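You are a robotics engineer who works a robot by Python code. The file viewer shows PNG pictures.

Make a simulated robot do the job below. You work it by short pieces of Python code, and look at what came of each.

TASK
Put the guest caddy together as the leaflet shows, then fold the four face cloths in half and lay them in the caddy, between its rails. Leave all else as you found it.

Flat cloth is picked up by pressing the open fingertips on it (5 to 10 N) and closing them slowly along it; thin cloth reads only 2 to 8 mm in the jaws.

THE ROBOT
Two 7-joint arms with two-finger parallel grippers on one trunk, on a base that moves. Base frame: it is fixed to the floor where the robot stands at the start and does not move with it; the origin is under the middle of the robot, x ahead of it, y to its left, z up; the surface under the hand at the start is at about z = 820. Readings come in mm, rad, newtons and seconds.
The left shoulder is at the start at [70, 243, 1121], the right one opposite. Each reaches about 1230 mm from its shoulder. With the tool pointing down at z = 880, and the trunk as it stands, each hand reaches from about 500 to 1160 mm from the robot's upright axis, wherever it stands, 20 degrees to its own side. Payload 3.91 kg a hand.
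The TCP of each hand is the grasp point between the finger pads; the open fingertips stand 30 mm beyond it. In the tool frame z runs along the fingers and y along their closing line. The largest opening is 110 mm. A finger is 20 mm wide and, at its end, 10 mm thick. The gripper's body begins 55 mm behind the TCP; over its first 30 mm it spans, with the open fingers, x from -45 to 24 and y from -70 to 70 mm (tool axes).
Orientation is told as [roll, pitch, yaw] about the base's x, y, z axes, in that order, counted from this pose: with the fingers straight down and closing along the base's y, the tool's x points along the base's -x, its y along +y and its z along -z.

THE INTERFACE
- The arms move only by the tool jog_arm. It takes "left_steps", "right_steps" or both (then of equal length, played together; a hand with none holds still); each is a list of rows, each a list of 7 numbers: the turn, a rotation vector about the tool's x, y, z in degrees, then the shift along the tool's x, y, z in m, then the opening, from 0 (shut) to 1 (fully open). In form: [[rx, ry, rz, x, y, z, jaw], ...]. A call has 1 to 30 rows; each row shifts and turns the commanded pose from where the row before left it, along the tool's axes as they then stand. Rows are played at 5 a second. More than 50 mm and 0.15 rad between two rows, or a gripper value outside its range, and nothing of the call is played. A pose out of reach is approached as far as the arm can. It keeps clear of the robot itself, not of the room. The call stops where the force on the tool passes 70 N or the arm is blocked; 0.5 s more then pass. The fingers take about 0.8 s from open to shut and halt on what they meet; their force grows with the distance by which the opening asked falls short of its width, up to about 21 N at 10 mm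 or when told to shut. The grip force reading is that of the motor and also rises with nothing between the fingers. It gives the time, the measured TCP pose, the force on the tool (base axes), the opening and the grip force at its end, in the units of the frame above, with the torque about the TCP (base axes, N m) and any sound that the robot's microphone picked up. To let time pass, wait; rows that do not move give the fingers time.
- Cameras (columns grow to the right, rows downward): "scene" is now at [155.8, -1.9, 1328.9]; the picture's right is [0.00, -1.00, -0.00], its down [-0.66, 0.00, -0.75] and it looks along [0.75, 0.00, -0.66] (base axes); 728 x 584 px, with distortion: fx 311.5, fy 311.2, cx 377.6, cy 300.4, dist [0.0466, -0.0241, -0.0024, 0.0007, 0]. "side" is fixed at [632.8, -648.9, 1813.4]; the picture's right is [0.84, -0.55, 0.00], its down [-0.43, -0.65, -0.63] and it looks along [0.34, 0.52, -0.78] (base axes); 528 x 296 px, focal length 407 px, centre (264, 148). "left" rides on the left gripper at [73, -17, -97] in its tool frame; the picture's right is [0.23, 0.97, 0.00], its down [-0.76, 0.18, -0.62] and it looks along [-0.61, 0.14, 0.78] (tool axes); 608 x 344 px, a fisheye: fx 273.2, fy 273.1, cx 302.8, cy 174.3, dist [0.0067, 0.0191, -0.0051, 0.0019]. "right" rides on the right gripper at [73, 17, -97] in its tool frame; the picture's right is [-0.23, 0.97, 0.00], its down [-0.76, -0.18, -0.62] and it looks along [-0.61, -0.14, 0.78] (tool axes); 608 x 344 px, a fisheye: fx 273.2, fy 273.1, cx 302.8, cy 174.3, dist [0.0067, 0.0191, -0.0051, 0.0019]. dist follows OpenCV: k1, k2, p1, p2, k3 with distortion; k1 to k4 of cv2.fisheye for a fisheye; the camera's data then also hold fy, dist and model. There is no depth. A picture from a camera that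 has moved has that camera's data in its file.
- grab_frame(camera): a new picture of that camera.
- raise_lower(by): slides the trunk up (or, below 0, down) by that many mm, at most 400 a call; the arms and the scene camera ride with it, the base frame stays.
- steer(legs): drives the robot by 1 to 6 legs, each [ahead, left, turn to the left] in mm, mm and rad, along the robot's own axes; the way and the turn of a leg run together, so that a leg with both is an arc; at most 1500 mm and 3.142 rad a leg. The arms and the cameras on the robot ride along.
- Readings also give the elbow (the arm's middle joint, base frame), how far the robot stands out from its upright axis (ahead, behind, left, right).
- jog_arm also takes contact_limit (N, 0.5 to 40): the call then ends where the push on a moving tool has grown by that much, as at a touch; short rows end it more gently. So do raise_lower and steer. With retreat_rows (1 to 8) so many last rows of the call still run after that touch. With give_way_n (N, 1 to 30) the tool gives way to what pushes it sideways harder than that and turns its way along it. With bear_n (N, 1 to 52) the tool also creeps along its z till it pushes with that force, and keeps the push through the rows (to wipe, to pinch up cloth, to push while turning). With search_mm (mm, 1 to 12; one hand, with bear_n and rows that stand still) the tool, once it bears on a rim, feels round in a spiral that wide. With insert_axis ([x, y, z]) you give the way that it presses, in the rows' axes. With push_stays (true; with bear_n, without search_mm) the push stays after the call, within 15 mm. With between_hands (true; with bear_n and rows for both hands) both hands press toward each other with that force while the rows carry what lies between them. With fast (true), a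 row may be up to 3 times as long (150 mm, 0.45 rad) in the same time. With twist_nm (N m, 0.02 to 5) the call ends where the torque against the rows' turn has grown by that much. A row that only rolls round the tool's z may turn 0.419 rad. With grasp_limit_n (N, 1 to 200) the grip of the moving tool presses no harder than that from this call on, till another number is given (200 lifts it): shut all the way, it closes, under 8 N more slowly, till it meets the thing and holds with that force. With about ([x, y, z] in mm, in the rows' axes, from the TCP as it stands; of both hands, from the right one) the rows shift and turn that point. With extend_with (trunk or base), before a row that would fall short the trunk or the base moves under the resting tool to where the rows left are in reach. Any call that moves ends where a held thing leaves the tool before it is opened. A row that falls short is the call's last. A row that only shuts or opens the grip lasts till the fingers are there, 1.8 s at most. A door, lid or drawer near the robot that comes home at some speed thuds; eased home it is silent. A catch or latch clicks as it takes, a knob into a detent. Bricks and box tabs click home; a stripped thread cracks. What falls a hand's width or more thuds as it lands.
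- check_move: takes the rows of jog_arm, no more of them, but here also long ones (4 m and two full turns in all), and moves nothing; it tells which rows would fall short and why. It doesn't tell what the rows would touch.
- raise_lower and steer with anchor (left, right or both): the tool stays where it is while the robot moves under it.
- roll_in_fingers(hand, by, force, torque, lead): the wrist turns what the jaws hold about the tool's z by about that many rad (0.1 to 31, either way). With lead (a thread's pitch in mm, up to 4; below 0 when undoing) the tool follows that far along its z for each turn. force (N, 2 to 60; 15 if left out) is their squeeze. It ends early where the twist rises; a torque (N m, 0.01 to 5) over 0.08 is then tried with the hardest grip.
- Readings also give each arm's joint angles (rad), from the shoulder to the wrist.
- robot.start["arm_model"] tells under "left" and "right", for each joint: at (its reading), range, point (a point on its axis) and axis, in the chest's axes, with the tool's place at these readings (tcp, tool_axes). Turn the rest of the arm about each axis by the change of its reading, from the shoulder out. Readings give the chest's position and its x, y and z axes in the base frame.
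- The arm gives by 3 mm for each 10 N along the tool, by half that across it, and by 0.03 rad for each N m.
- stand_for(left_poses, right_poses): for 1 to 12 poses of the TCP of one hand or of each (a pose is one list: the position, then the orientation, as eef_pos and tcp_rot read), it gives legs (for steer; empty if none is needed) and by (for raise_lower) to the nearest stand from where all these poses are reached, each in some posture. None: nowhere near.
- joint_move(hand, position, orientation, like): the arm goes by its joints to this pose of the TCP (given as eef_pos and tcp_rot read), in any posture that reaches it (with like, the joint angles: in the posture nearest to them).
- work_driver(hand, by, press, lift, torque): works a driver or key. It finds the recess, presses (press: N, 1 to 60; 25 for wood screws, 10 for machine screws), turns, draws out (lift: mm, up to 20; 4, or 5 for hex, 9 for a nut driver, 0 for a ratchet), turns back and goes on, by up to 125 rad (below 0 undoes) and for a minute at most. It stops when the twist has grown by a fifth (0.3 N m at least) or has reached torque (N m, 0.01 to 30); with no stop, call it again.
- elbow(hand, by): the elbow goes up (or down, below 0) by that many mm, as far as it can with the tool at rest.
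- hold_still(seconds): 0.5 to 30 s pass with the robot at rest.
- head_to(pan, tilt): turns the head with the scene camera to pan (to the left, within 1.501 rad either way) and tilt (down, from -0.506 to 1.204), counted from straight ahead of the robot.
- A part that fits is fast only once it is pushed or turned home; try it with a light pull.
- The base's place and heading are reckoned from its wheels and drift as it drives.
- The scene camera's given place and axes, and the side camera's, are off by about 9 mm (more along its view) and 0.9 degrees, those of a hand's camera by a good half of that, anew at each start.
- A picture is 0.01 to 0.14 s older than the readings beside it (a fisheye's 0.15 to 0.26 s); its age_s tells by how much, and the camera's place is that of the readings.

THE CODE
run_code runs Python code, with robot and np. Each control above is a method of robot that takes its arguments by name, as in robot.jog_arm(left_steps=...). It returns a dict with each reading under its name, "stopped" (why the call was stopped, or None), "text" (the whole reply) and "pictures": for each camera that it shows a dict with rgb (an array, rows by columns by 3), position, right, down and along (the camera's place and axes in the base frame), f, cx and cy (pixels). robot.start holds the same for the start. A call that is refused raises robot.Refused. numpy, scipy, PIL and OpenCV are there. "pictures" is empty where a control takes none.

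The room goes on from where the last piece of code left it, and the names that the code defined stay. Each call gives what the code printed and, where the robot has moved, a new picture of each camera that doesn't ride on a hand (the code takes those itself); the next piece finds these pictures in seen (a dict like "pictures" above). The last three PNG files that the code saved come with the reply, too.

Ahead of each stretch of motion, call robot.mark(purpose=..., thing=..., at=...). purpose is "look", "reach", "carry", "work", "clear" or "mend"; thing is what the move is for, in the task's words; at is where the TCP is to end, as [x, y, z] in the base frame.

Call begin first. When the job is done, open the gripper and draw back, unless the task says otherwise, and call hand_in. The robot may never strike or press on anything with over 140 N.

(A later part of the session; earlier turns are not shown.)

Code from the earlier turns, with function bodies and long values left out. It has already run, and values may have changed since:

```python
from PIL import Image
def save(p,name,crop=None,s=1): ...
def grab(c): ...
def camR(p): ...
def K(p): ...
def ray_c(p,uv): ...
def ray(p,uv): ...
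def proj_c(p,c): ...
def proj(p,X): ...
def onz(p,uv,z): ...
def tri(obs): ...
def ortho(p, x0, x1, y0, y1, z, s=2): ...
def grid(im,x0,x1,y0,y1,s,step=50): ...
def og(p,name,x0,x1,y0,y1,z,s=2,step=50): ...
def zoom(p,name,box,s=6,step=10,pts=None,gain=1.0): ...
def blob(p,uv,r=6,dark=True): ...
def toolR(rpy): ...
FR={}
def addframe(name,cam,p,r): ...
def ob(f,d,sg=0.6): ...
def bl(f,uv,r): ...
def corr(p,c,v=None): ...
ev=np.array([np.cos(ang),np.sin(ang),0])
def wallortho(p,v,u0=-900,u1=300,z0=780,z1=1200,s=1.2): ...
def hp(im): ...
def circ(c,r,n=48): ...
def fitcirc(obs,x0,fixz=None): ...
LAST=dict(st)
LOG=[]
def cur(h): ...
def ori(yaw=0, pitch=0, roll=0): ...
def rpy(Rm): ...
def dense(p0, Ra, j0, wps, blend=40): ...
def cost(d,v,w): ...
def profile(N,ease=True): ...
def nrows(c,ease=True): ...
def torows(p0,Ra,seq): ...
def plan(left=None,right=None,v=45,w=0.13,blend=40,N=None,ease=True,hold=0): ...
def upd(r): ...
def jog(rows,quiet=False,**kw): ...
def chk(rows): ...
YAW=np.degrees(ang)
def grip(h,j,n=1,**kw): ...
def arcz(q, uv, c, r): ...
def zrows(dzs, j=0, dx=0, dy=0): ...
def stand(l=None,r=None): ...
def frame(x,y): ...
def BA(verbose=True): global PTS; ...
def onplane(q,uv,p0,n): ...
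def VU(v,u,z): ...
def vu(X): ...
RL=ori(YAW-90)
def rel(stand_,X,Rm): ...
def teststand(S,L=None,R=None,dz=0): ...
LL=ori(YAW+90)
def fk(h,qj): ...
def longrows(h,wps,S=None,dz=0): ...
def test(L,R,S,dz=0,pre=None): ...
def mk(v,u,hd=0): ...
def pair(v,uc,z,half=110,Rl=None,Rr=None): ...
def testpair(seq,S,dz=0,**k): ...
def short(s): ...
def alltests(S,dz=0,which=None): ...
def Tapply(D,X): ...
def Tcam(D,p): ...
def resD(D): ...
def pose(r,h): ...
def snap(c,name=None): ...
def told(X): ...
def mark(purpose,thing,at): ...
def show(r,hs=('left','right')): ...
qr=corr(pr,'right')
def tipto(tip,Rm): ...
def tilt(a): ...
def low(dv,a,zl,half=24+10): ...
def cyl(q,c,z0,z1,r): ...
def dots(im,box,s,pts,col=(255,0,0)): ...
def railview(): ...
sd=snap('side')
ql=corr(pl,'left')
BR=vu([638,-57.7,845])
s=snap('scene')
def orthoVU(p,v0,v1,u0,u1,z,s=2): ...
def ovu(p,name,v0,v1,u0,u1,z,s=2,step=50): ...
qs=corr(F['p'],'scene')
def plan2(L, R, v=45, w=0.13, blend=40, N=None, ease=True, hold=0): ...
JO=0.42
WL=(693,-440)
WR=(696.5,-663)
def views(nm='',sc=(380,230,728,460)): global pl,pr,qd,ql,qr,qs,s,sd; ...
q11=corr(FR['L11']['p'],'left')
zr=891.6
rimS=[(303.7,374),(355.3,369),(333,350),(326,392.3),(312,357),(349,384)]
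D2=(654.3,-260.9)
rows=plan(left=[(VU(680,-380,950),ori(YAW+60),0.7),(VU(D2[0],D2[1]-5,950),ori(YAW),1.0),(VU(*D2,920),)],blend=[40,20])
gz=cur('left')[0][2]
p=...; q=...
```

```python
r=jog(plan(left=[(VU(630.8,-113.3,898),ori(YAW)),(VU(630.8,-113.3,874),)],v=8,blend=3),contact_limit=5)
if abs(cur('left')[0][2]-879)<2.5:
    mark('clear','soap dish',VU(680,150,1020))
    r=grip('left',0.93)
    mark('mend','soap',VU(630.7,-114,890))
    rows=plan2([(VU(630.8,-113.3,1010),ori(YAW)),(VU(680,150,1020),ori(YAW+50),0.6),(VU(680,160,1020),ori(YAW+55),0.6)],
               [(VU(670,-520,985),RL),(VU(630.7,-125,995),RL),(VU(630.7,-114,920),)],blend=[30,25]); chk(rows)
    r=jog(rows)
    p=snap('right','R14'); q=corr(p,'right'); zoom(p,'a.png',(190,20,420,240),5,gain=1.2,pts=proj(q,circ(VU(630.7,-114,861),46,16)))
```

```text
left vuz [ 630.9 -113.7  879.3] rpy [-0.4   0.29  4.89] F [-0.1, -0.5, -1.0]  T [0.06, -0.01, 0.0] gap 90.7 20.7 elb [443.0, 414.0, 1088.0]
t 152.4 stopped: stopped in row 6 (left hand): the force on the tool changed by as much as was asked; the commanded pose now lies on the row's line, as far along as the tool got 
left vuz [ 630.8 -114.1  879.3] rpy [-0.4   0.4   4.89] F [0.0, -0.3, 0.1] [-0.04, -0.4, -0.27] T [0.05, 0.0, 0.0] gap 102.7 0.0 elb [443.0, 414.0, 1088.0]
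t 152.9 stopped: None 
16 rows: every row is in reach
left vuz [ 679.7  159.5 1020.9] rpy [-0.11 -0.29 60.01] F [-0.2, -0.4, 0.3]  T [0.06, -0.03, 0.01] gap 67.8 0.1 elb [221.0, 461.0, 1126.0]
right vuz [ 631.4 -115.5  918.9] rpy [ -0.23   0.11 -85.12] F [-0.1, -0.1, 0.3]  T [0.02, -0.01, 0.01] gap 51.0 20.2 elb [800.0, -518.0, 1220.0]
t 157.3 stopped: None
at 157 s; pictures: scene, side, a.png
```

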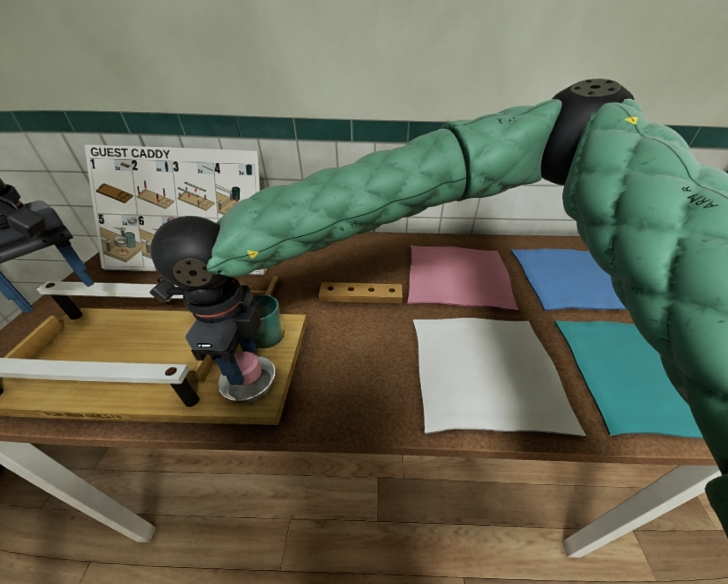

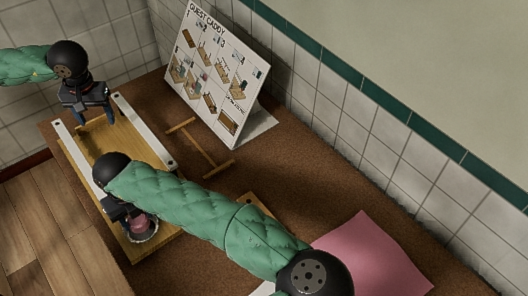

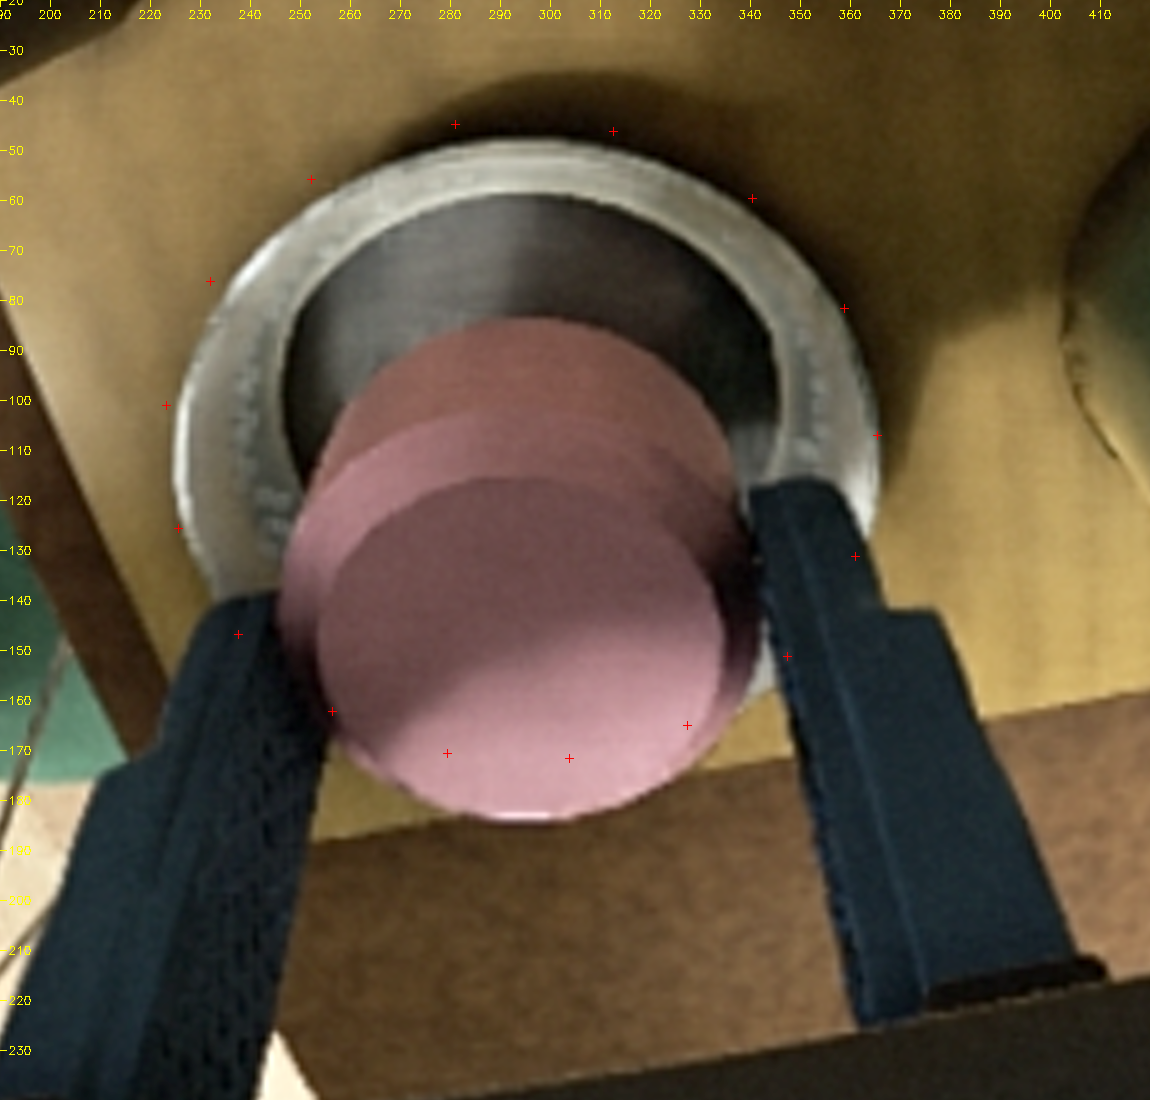

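```python
r=jog(plan(right=[(VU(631.3,-115,892.3),RL)],v=14),quiet=True)
r=jog({'right_steps':[[0,0,0,0,0,0,0.53]]+[[0,0,0,0,0,0,0.53]]})
p=snap('right'); zoom(p,'a.png',(170,20,440,240),4,gain=1.2)
s=snap('scene'); zoom(s,'b.png',(180,300,320,420),7,gain=1.2)
```

```text
right vuz [ 631.7 -115.4  892.7] rpy [  0.17  -0.11 -84.84] F [-0.1, 0.0, 0.7] [-0.19, -0.04, 0.33] T [0.03, -0.08, 0.02] gap 57.9 0.4 elb [802.0, -514.0, 1206.0]
t 158.9 stopped: None
at 159 s; pictures: scene, side, a.png, b.png
```

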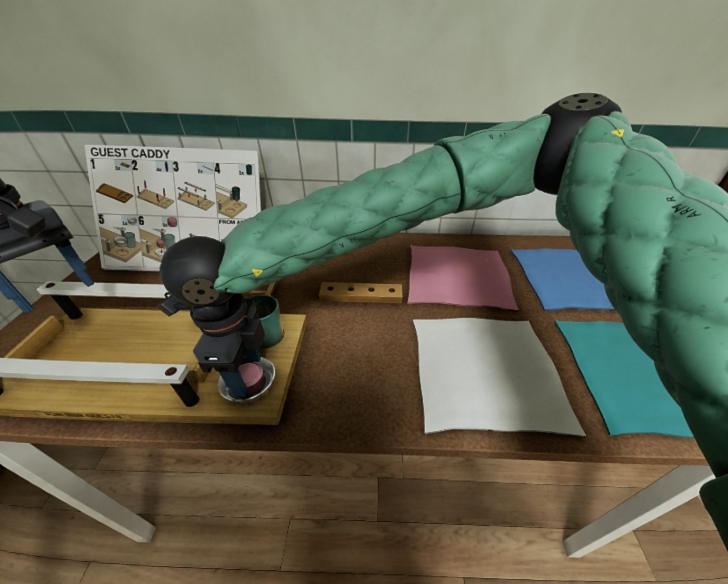

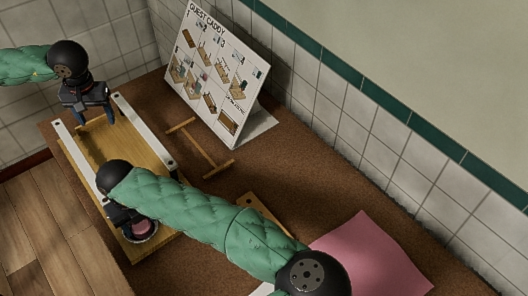

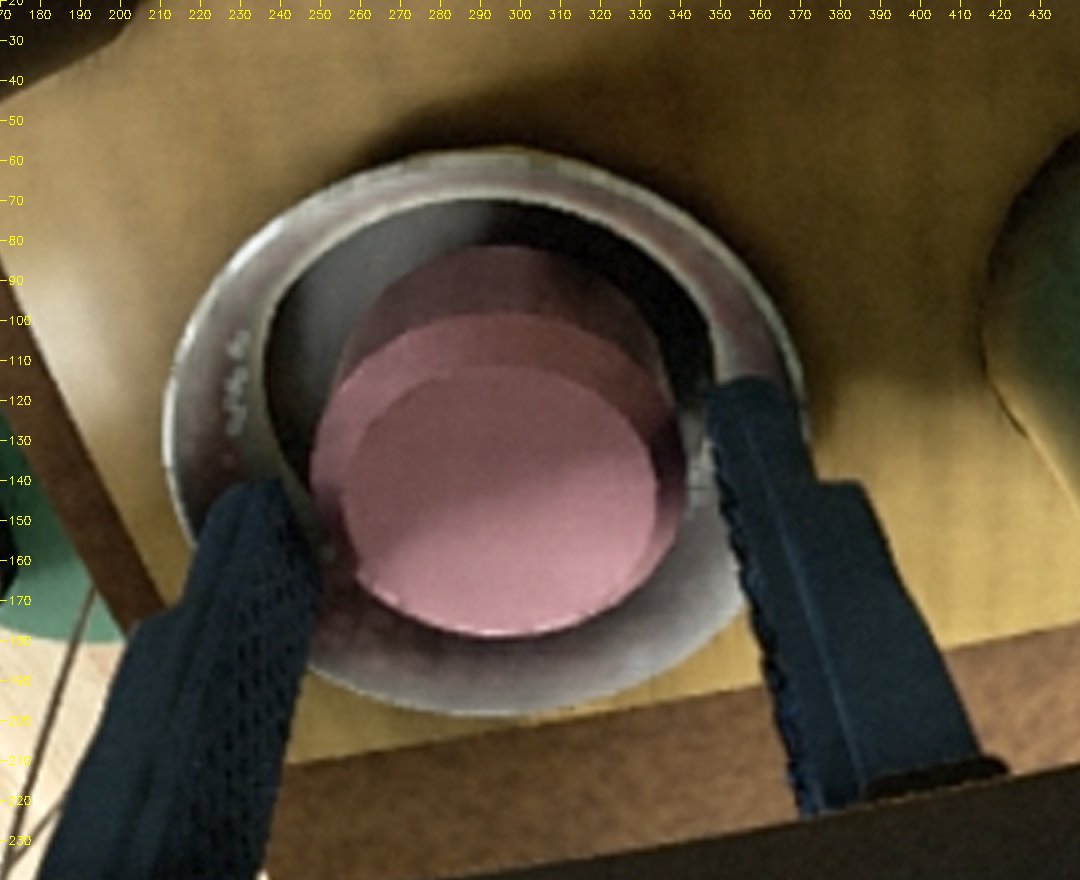

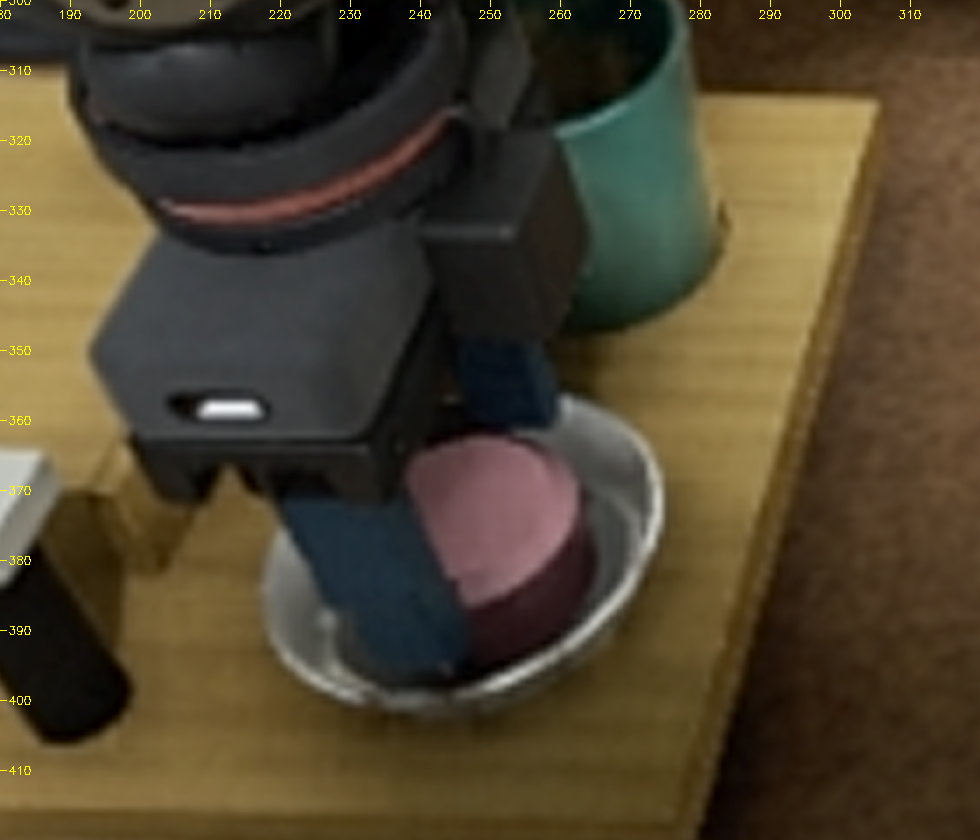

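```python
a=vu(cur('right')[0]); tl=vu(cur('left')[0])
mark('reach','white face cloth',VU(*WR,853))
rows=plan2([(VU(tl[0],tl[1],1020),ori(YAW+70)),(VU(690,-250,1005),LL,JO),(VU(*WL,895),)],
           [(VU(a[0],a[1],1000),RL),(VU(690,-520,1000),RL,JO),(VU(*WR,895),)],blend=[30,70]); chk(rows)
r=jog(rows)
views(sc=(150,200,728,460))
```

```text
18 rows: every row is in reach
left vuz [ 692.1 -439.5  894.1] rpy [ 0.11  0.   94.9 ] F [0.1, -0.2, 0.1]  T [0.03, 0.01, 0.0] gap 46.7 0.0 elb [722.0, 132.0, 1102.0]
right vuz [ 696.4 -663.2  895. ] rpy [  0.     0.23 -85.01] F [-0.3, 0.0, 0.2]  T [-0.01, -0.04, 0.0] gap 46.1 0.1 elb [525.0, -1041.0, 1147.0]
t 163.7 stopped: None
at 164 s; pictures: scene, side, a.png, b.png
```

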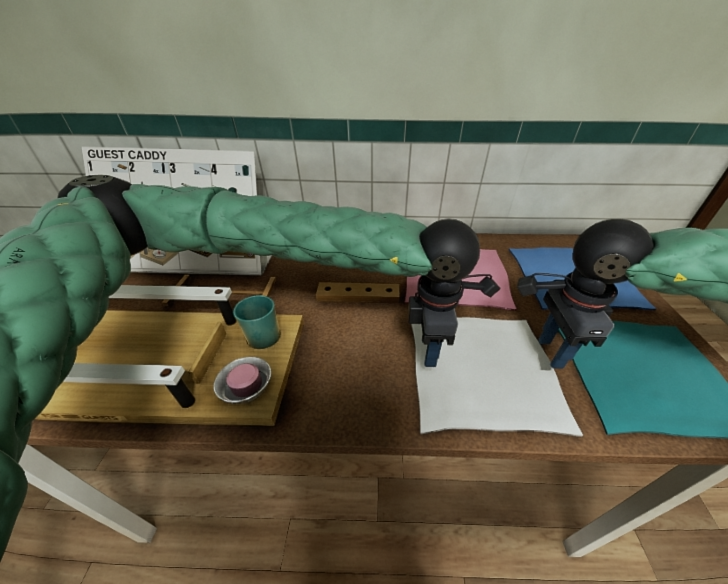

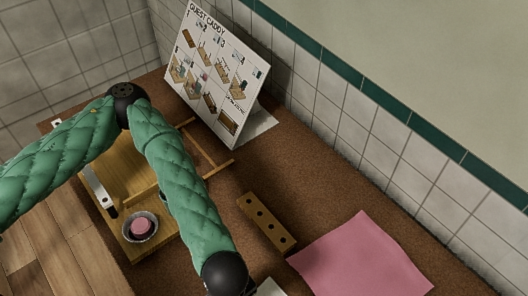

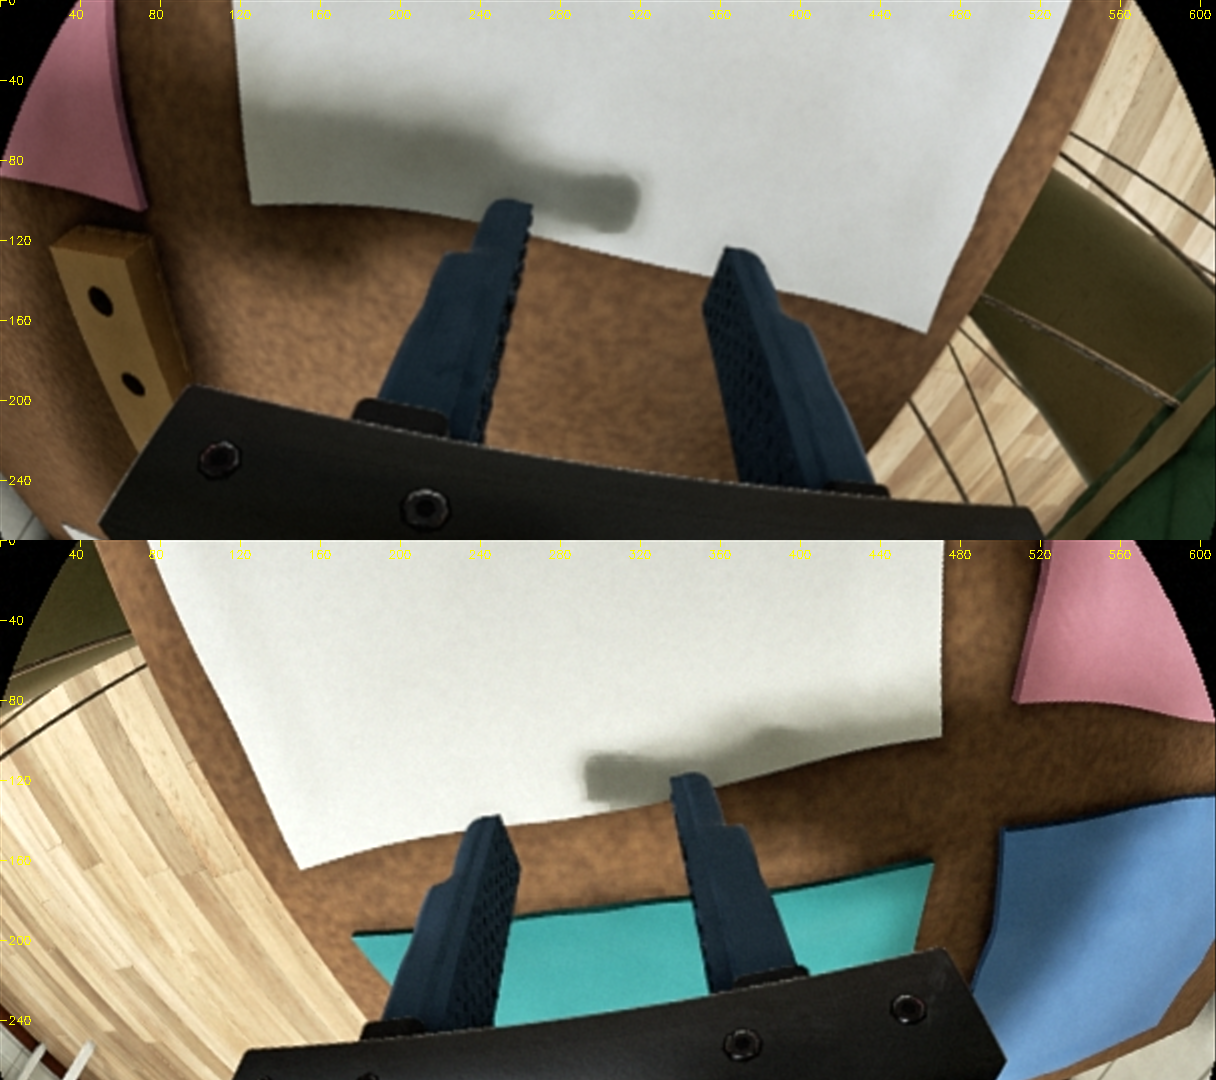

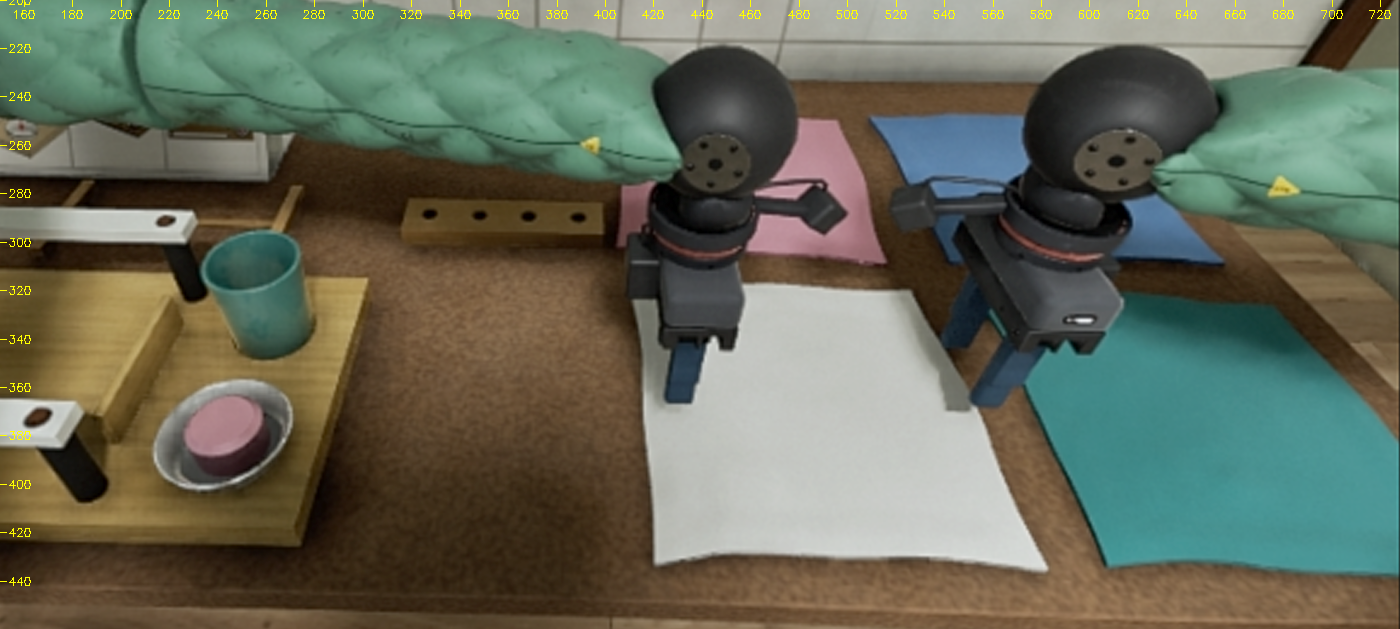

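```python
print([vu(x) for x in onz(ql,[(126,102),(463,166.5)],823.5)],[vu(x) for x in onz(qr,[(150.5,164.5),(470.5,98)],823.5)])
r=jog(plan2([(VU(*WL,855),LL)],[(VU(*WR,855),RL)],v=22))
def both(js): return {h+'_steps':[[0,0,0,0,0,0,j] for j in js] for h in('left','right')}
r=jog(both([JO]*4),bear_n=7)
```

```text
[array([ 821.6 , -414.34,  823.5 ]), array([ 557.41, -415.86,  823.5 ])] [array([ 563.39, -679.46,  823.5 ]), array([ 826.99, -678.3 ,  823.5 ])]
left vuz [ 693.7 -439.4  855.3] rpy [ 0.11  0.   94.9 ] F [0.9, -0.1, 0.5]  T [0.03, 0.02, 0.0] gap 46.7 0.1 elb [721.0, 131.0, 1078.0]
right vuz [ 696.5 -662.8  855.4] rpy [ -0.11  -0.23 -85.01] F [0.1, -0.3, 0.0]  T [0.04, -0.03, 0.0] gap 46.1 0.1 elb [531.0, -1038.0, 1133.0]
t 164.6 stopped: None 
left vuz [ 693.4 -439.3  853.6] rpy [-0.    0.11 94.9 ] F [0.1, -0.8, 6.4] [0.37, -0.61, 4.49] T [0.03, 0.02, 0.0] gap 46.7 0.0 elb [721.0, 132.0, 1077.0]
right vuz [ 696.2 -662.7  853.2] rpy [  0.    -0.23 -85.01] F [0.2, -1.3, 7.2] [0.42, -1.08, 4.37] T [0.03, -0.03, 0.02] gap 46.1 0.0 elb [532.0, -1038.0, 1132.0]
t 165.6 stopped: None
at 166 s; pictures: scene, side
```

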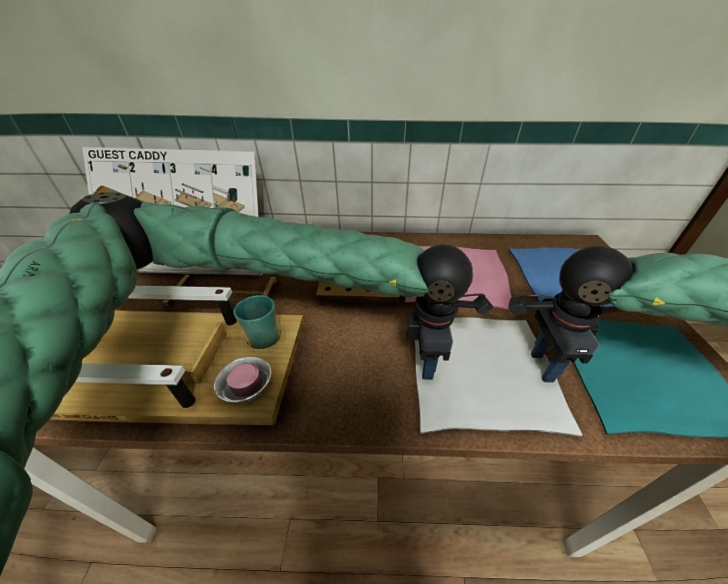

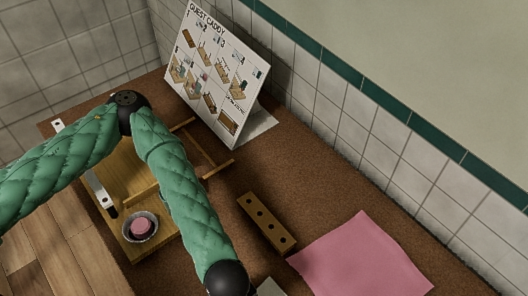

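```python
r=jog(both([0.37,0.32,0.27,0.22,0.17,0.12,0.06,0.0,0.0]),bear_n=7)
views(sc=(380,260,640,450))
```

```text
left vuz [ 693.6 -439.6  853.3] rpy [-0.23 -0.11 95.19] F [-0.3, -0.6, 7.0] [-0.09, -0.47, 7.0] T [0.05, 0.05, 0.01] gap 6.2 6.1 elb [721.0, 131.0, 1077.0]
right vuz [ 696.8 -662.4  853.1] rpy [  0.     0.11 -85.01] F [-0.9, -1.3, 7.5] [-0.82, -1.08, 7.22] T [0.02, -0.04, 0.0] gap 8.8 4.6 elb [532.0, -1038.0, 1132.0]
t 173.8 stopped: None
at 174 s; pictures: scene, side, a.png, b.png
```

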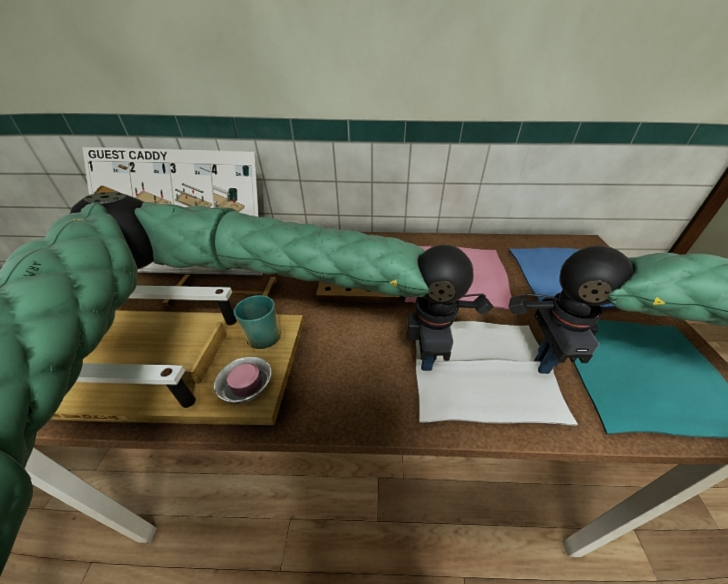

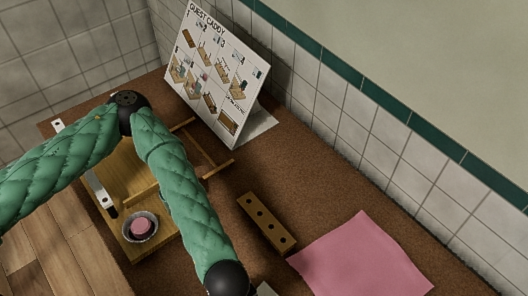

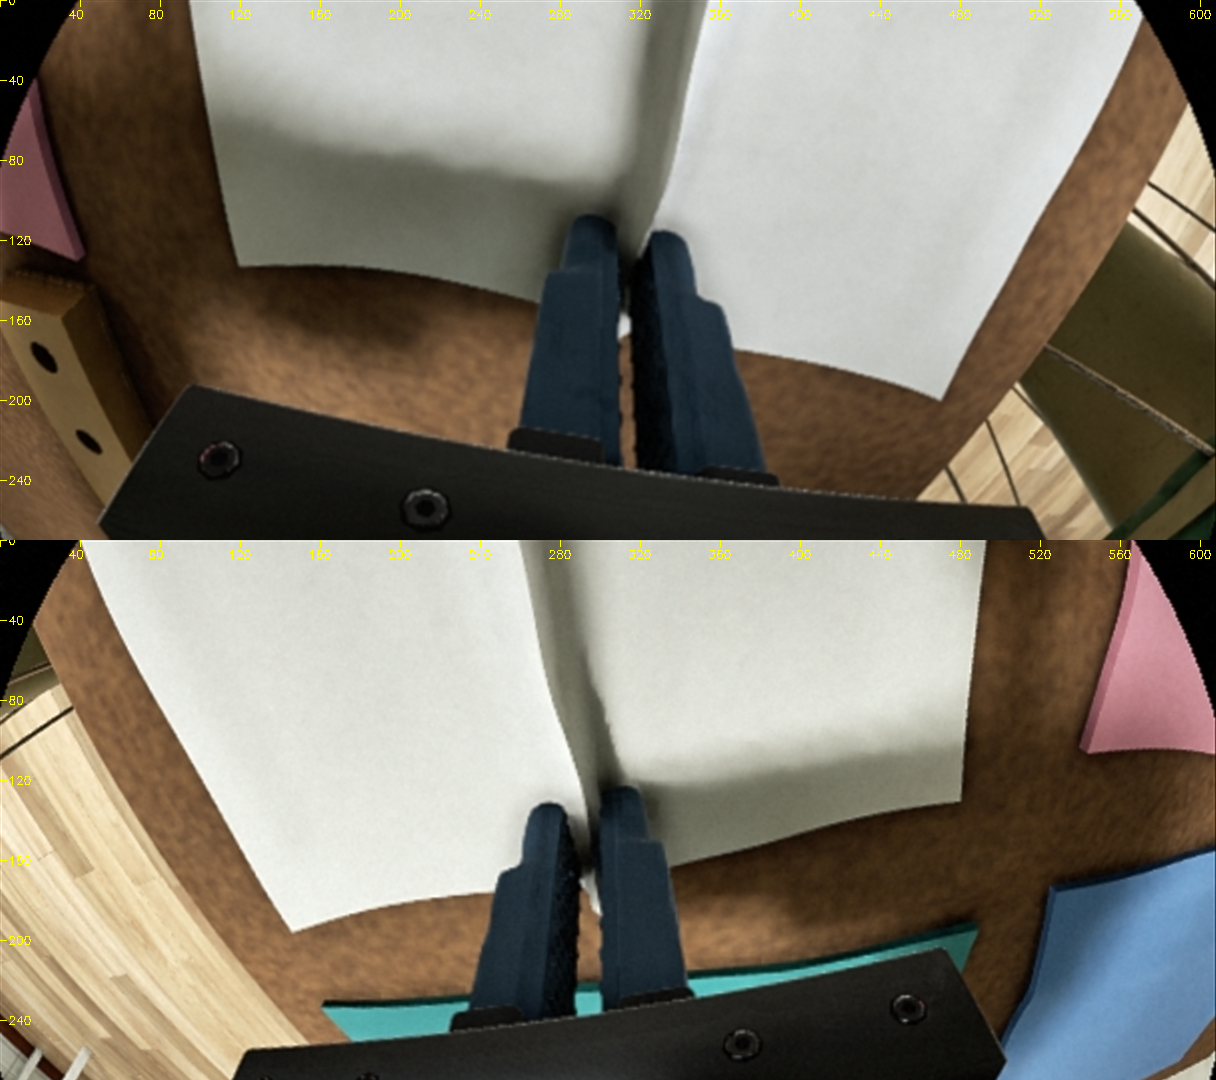

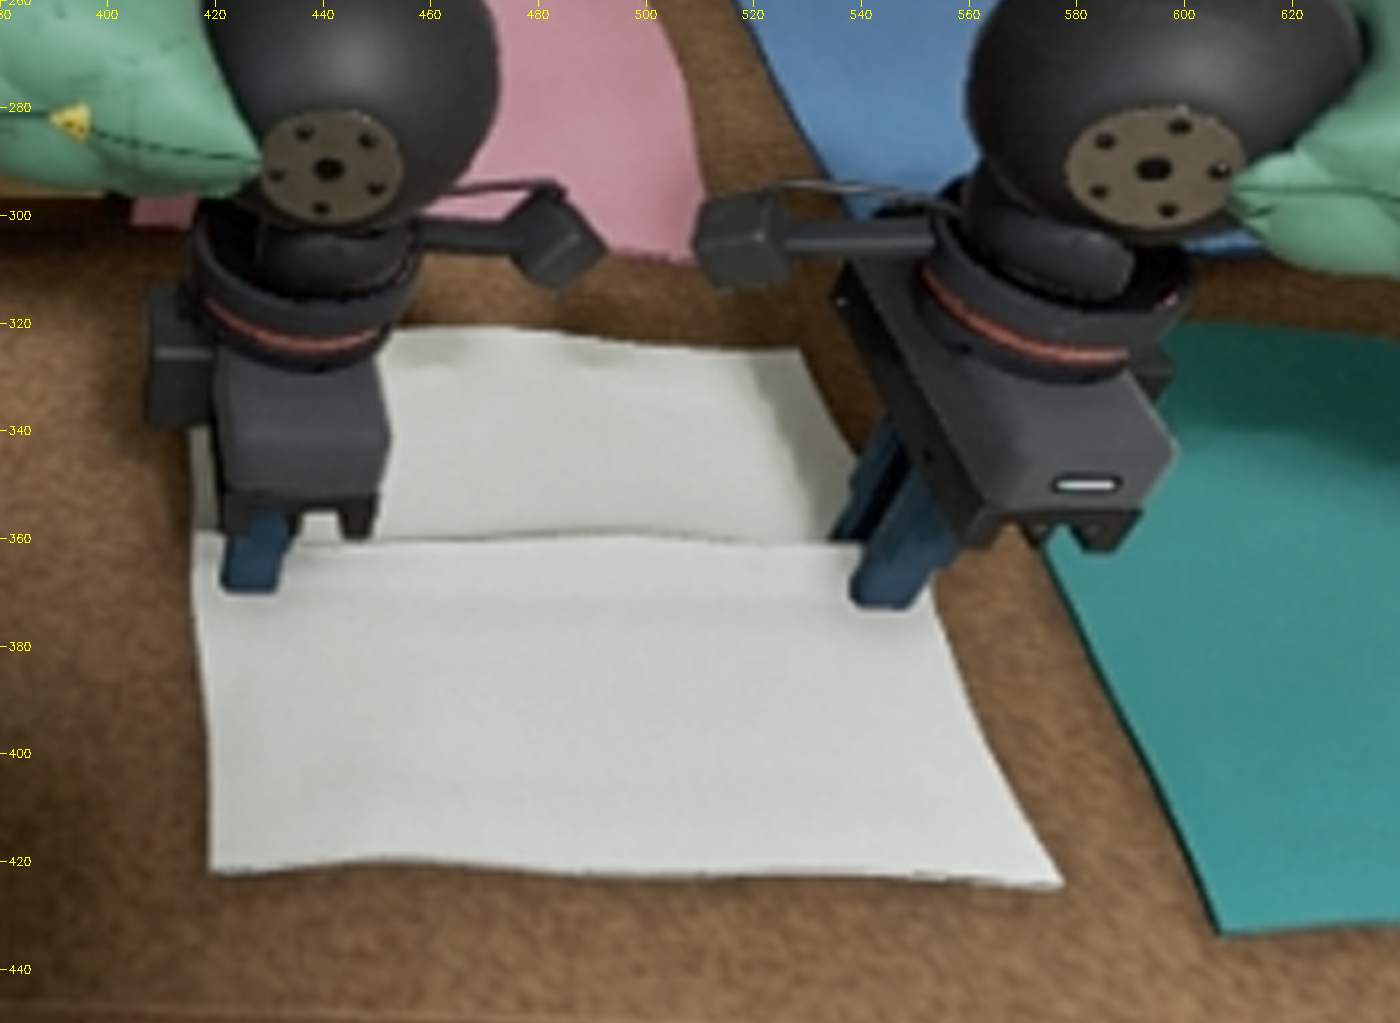

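```python
print([vu(x) for x in onz(ql,[(119.5,133),(471,200.5)],823.5)],[vu(x) for x in onz(qr,[(146,196),(480.3,130.5)],823.5)])
def pairwp(v,uc,z,half,dv=0): return (VU(v+dv,uc+half,z),LL,0.0),(VU(v-dv,uc-half,z),RL,0.0)
def go2(seq,half,**k):
    ps=[pairwp(*s_[:3],half,*s_[3:]) for s_ in seq]
    return plan2([a for a,b in ps],[b for a,b in ps],**k)
a=vu(cur('left')[0]); b=vu(cur('right')[0]); half=np.hypot(*(a-b)[:2])/2; vc,uc=(a+b)[:2]/2; print(half,vc,uc)
mark('work','white face cloth',VU(vc,uc-half,1060))
r=jog(both([0.0]))
rows=go2([(vc,uc,1060)],half,v=25); r=jog(rows)
views(sc=(380,230,680,450))
```

```text
[array([ 803.37, -415.23,  823.5 ]), array([ 573.11, -414.85,  823.5 ])] [array([ 581.03, -680.1 ,  823.5 ]), array([ 810.58, -678.77,  823.5 ])]
111.37156279769081 695.1799458955272 -551.0022649394696
left vuz [ 693.6 -439.6  853.3] rpy [-0.23 -0.11 95.19] F [-0.4, -0.5, 7.0] [-0.33, -0.57, 7.02] T [0.05, 0.05, 0.01] gap 6.2 5.7 elb [721.0, 131.0, 1077.0]
right vuz [ 696.8 -662.4  853.1] rpy [  0.     0.11 -85.01] F [-1.0, -1.2, 7.3] [-1.03, -1.2, 7.4] T [0.01, -0.04, 0.0] gap 8.6 4.0 elb [532.0, -1038.0, 1132.0]
t 174.1 stopped: None 
left vuz [ 694.9 -440.3 1058.1] rpy [ 0.   -0.23 95.07] F [0.1, -0.4, 0.0]  T [0.03, 0.0, -0.03] gap 4.6 21.1 elb [718.0, 128.0, 1193.0]
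right vuz [ 693.9 -661.  1057.1] rpy [ -0.    -0.4  -85.01] F [-0.3, 0.2, 0.0]  T [0.02, -0.05, -0.01] gap 4.6 19.4 elb [522.0, -1037.0, 1195.0]
t 177.5 stopped: None
at 179 s; pictures: scene, side, a.png, b.png
```

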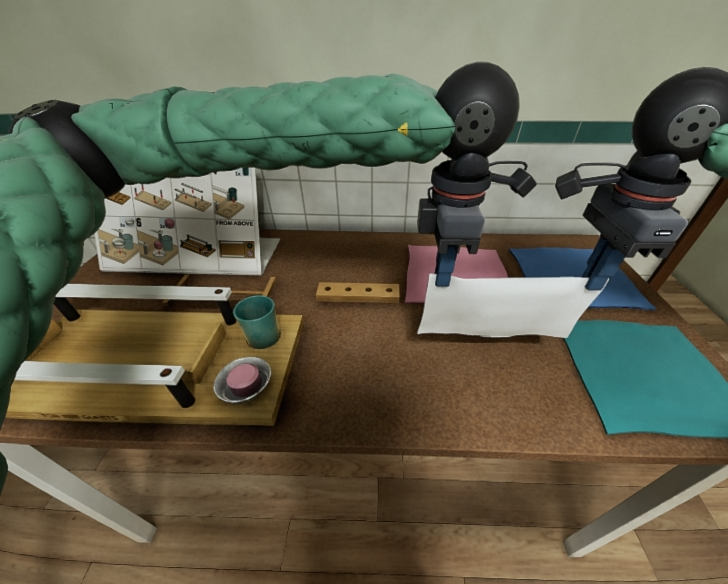

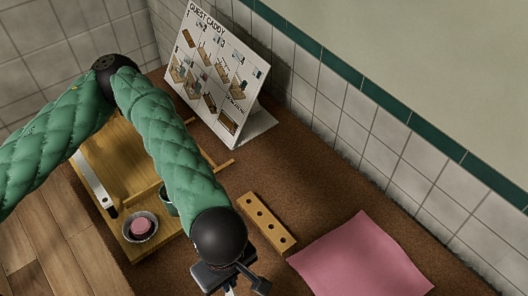

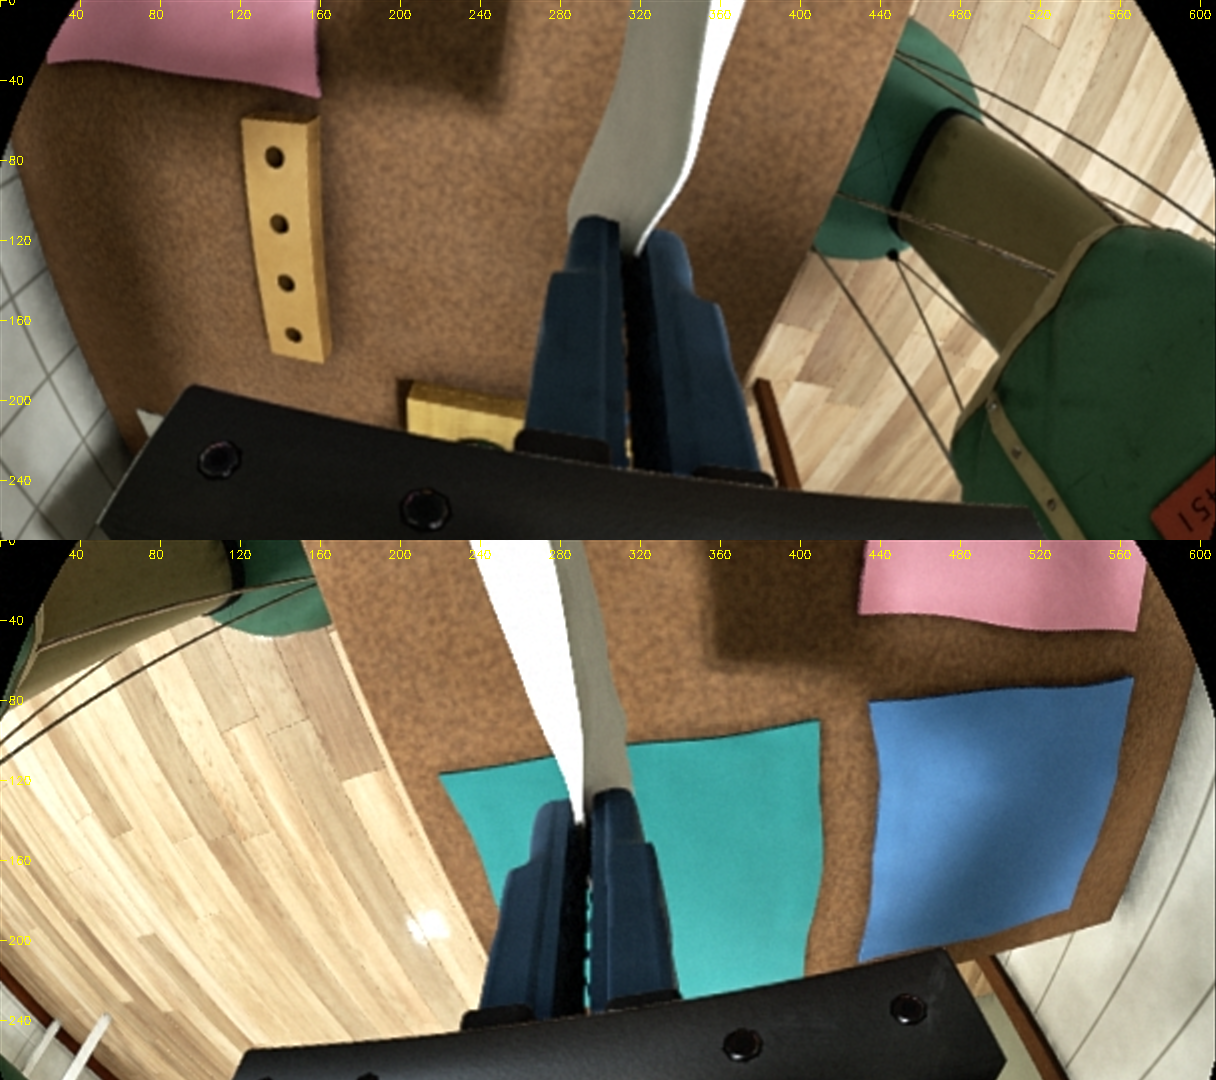

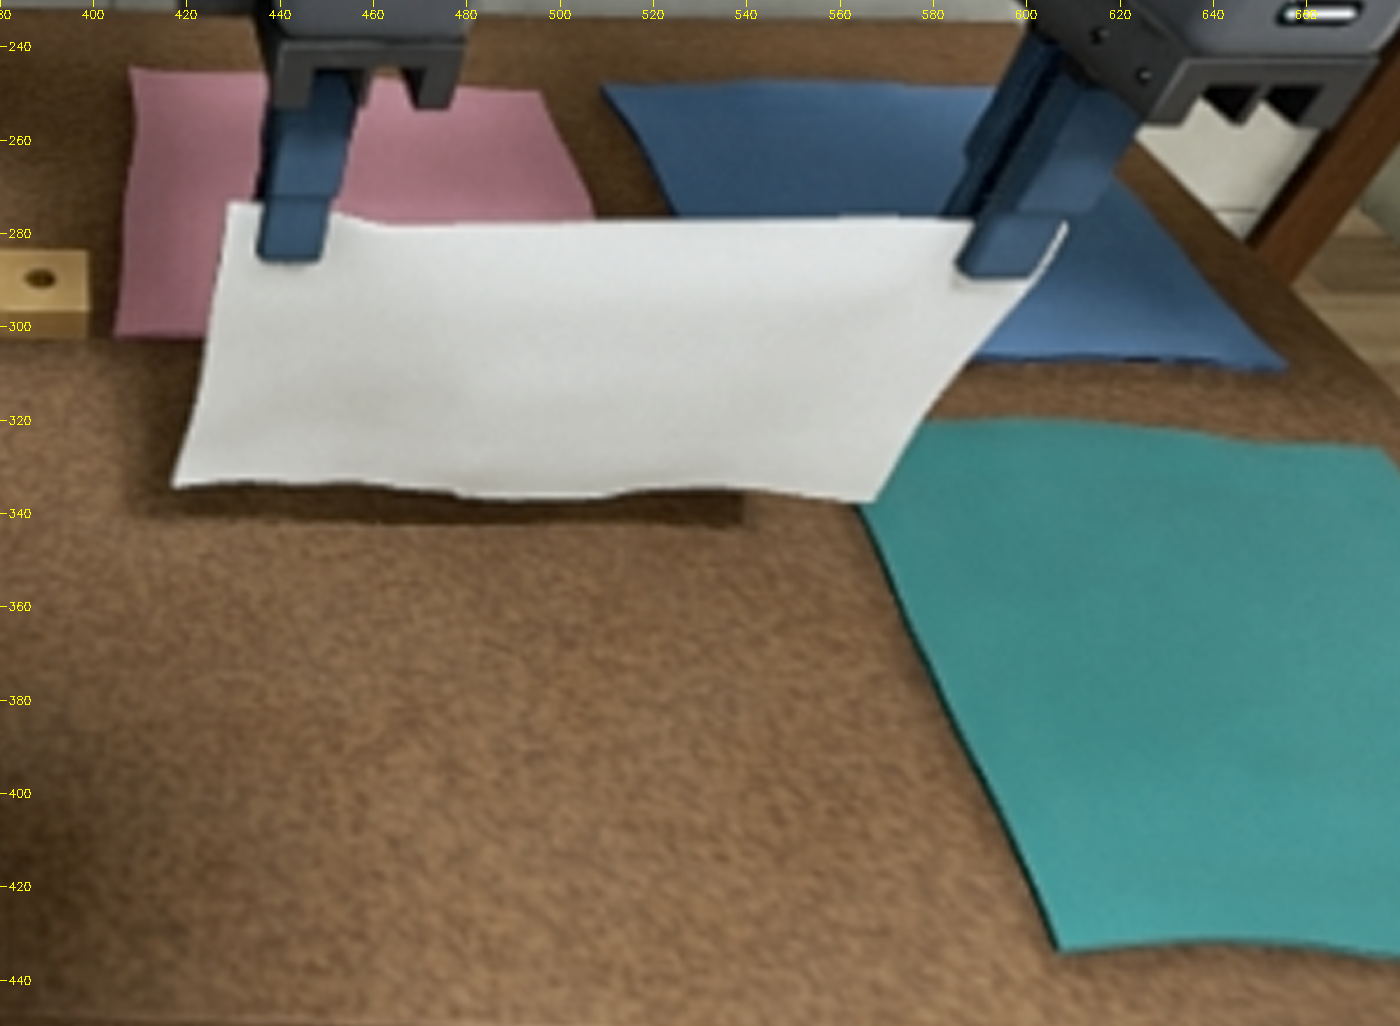

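```python
pl=snap('left'); pr=snap('right'); s=snap('scene'); ql,qr,qs=corr(pl,'left'),corr(pr,'right'),corr(s,'scene')
Image.fromarray(np.hstack([zoom(pl,None,(250,0,400,150),5),zoom(pr,None,(210,0,360,150),5)])).save('a.png')
for z in(912,918,924):
    print(z,'L far',[vu(x)[:2] for x in onz(ql,[(312,2),(307,40),(296,75),(285,105)],z)],'near',[vu(x)[:2] for x in onz(ql,[(372,2),(360,45)],z)])
    print('  R near',[vu(x)[:2] for x in onz(qr,[(235,2),(250,40),(268,80)],z)],'far',[vu(x)[:2] for x in onz(qr,[(293,2),(303,50),(313,100)],z)])
    print('  scene near corners',[vu(x)[:2] for x in onz(qs,[(417,334.5),(490,336.5),(567.5,337.5)],z)])
print('fold top',[vu(x) for x in onplane(qs,[(429,273.3),(520,277),(609,278)],VU(694,0,0),ev)])
```

```text
912 L far [array([ 706.13, -493.64]), array([ 702.45, -460.82]), array([ 704.5, -427.5]), array([ 708.14, -396.18])] near [array([ 659.16, -507.36]), array([ 657.73, -468.34])]
  R near [array([ 659.27, -581.82]), array([ 661.81, -618.7 ]), array([ 666.61, -659.94])] far [array([ 706.48, -595.62]), array([ 704.75, -639.73]), array([ 702.89, -690.05])]
  scene near corners [array([ 691.67, -414.99]), array([ 691.03, -542.23]), array([ 693.02, -675.25])]
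918 L far [array([ 706.34, -493.92]), array([ 702.76, -461.94]), array([ 704.75, -429.47]), array([ 708.3 , -398.95])] near [array([ 660.57, -507.29]), array([ 659.17, -469.26])]
  R near [array([ 660.66, -581.91]), array([ 663.13, -617.88]), array([ 667.82, -658.11])] far [array([ 706.71, -595.37]), array([ 705.02, -638.4 ]), array([ 703.2 , -687.48])]
  scene near corners [array([ 686.1 , -414.02]), array([ 685.46, -539.38]), array([ 687.43, -670.43])]
924 L far [array([ 706.55, -494.19]), array([ 703.06, -463.05]), array([ 705.  , -431.43]), array([ 708.46, -401.71])] near [array([ 661.97, -507.21]), array([ 660.62, -470.18])]
  R near [array([ 662.05, -582.  ]), array([ 664.46, -617.06]), array([ 669.03, -656.28])] far [array([ 706.94, -595.12]), array([ 705.29, -637.06]), array([ 703.52, -684.91])]
  scene near corners [array([ 680.52, -413.05]), array([ 679.89, -536.53]), array([ 681.83, -665.62])]
fold top [array([ 694.  , -420.75, 1043.61]), array([ 694.  , -555.53, 1039.66]), array([ 694.  , -683.16, 1040.29])]
at 179 s; pictures: a.png
```

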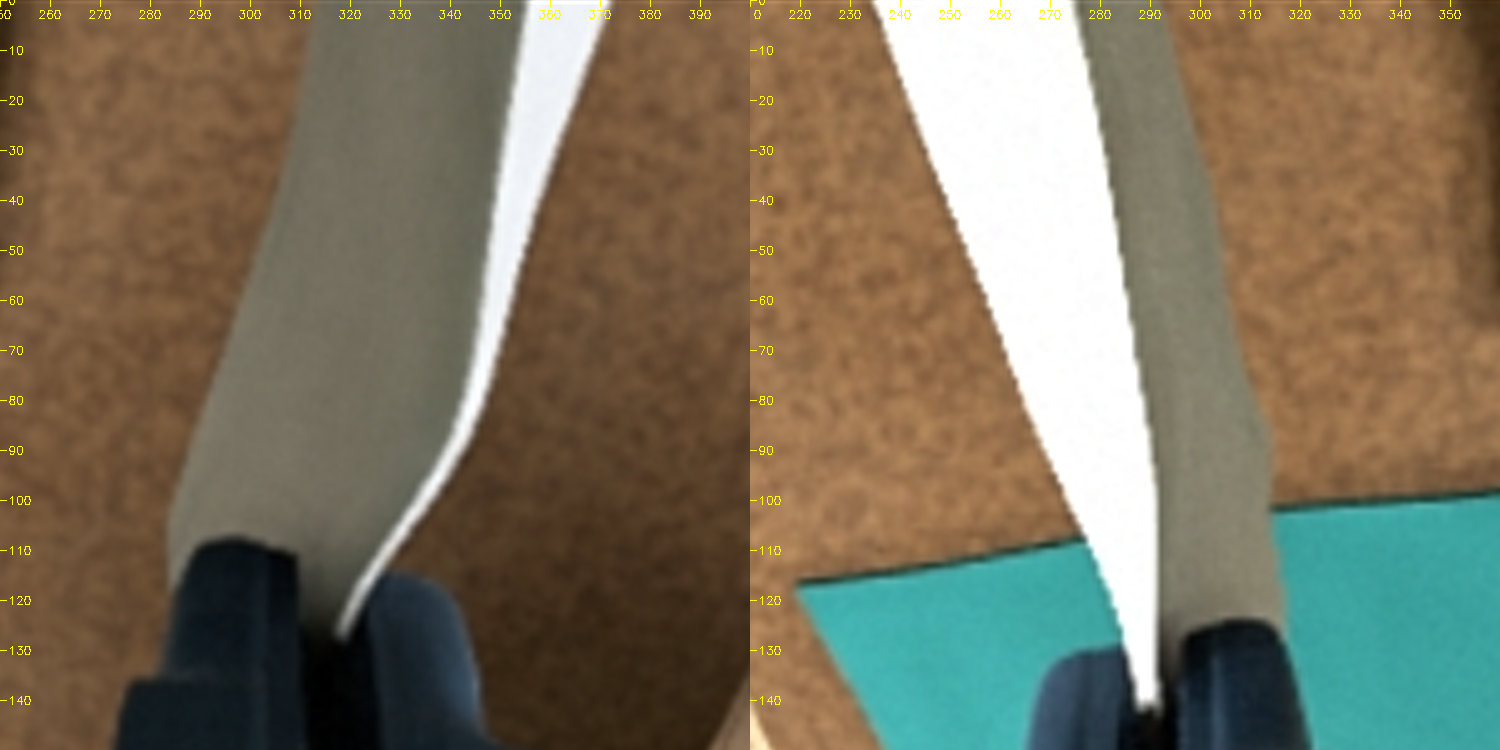

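```python
UC=131.5
mark('carry','white face cloth',VU(734,UC-half,886))
rows=go2([(680,-380,1097),(645,UC-30,1097),(630,UC,1075),(615,UC,1003)],half,v=42,blend=[80,50,20]); chk(rows)
print(robot.check_move(**go2([(680,-380,1097),(645,UC-30,1097),(630,UC,1075),(615,UC,1003),(640,UC,978),(700,UC,925),(734,UC,886)],half,v=60))['text'])
```

```text
21 rows: every row is in reach
every row is in reach
at 179 s; pictures: scene, side
```

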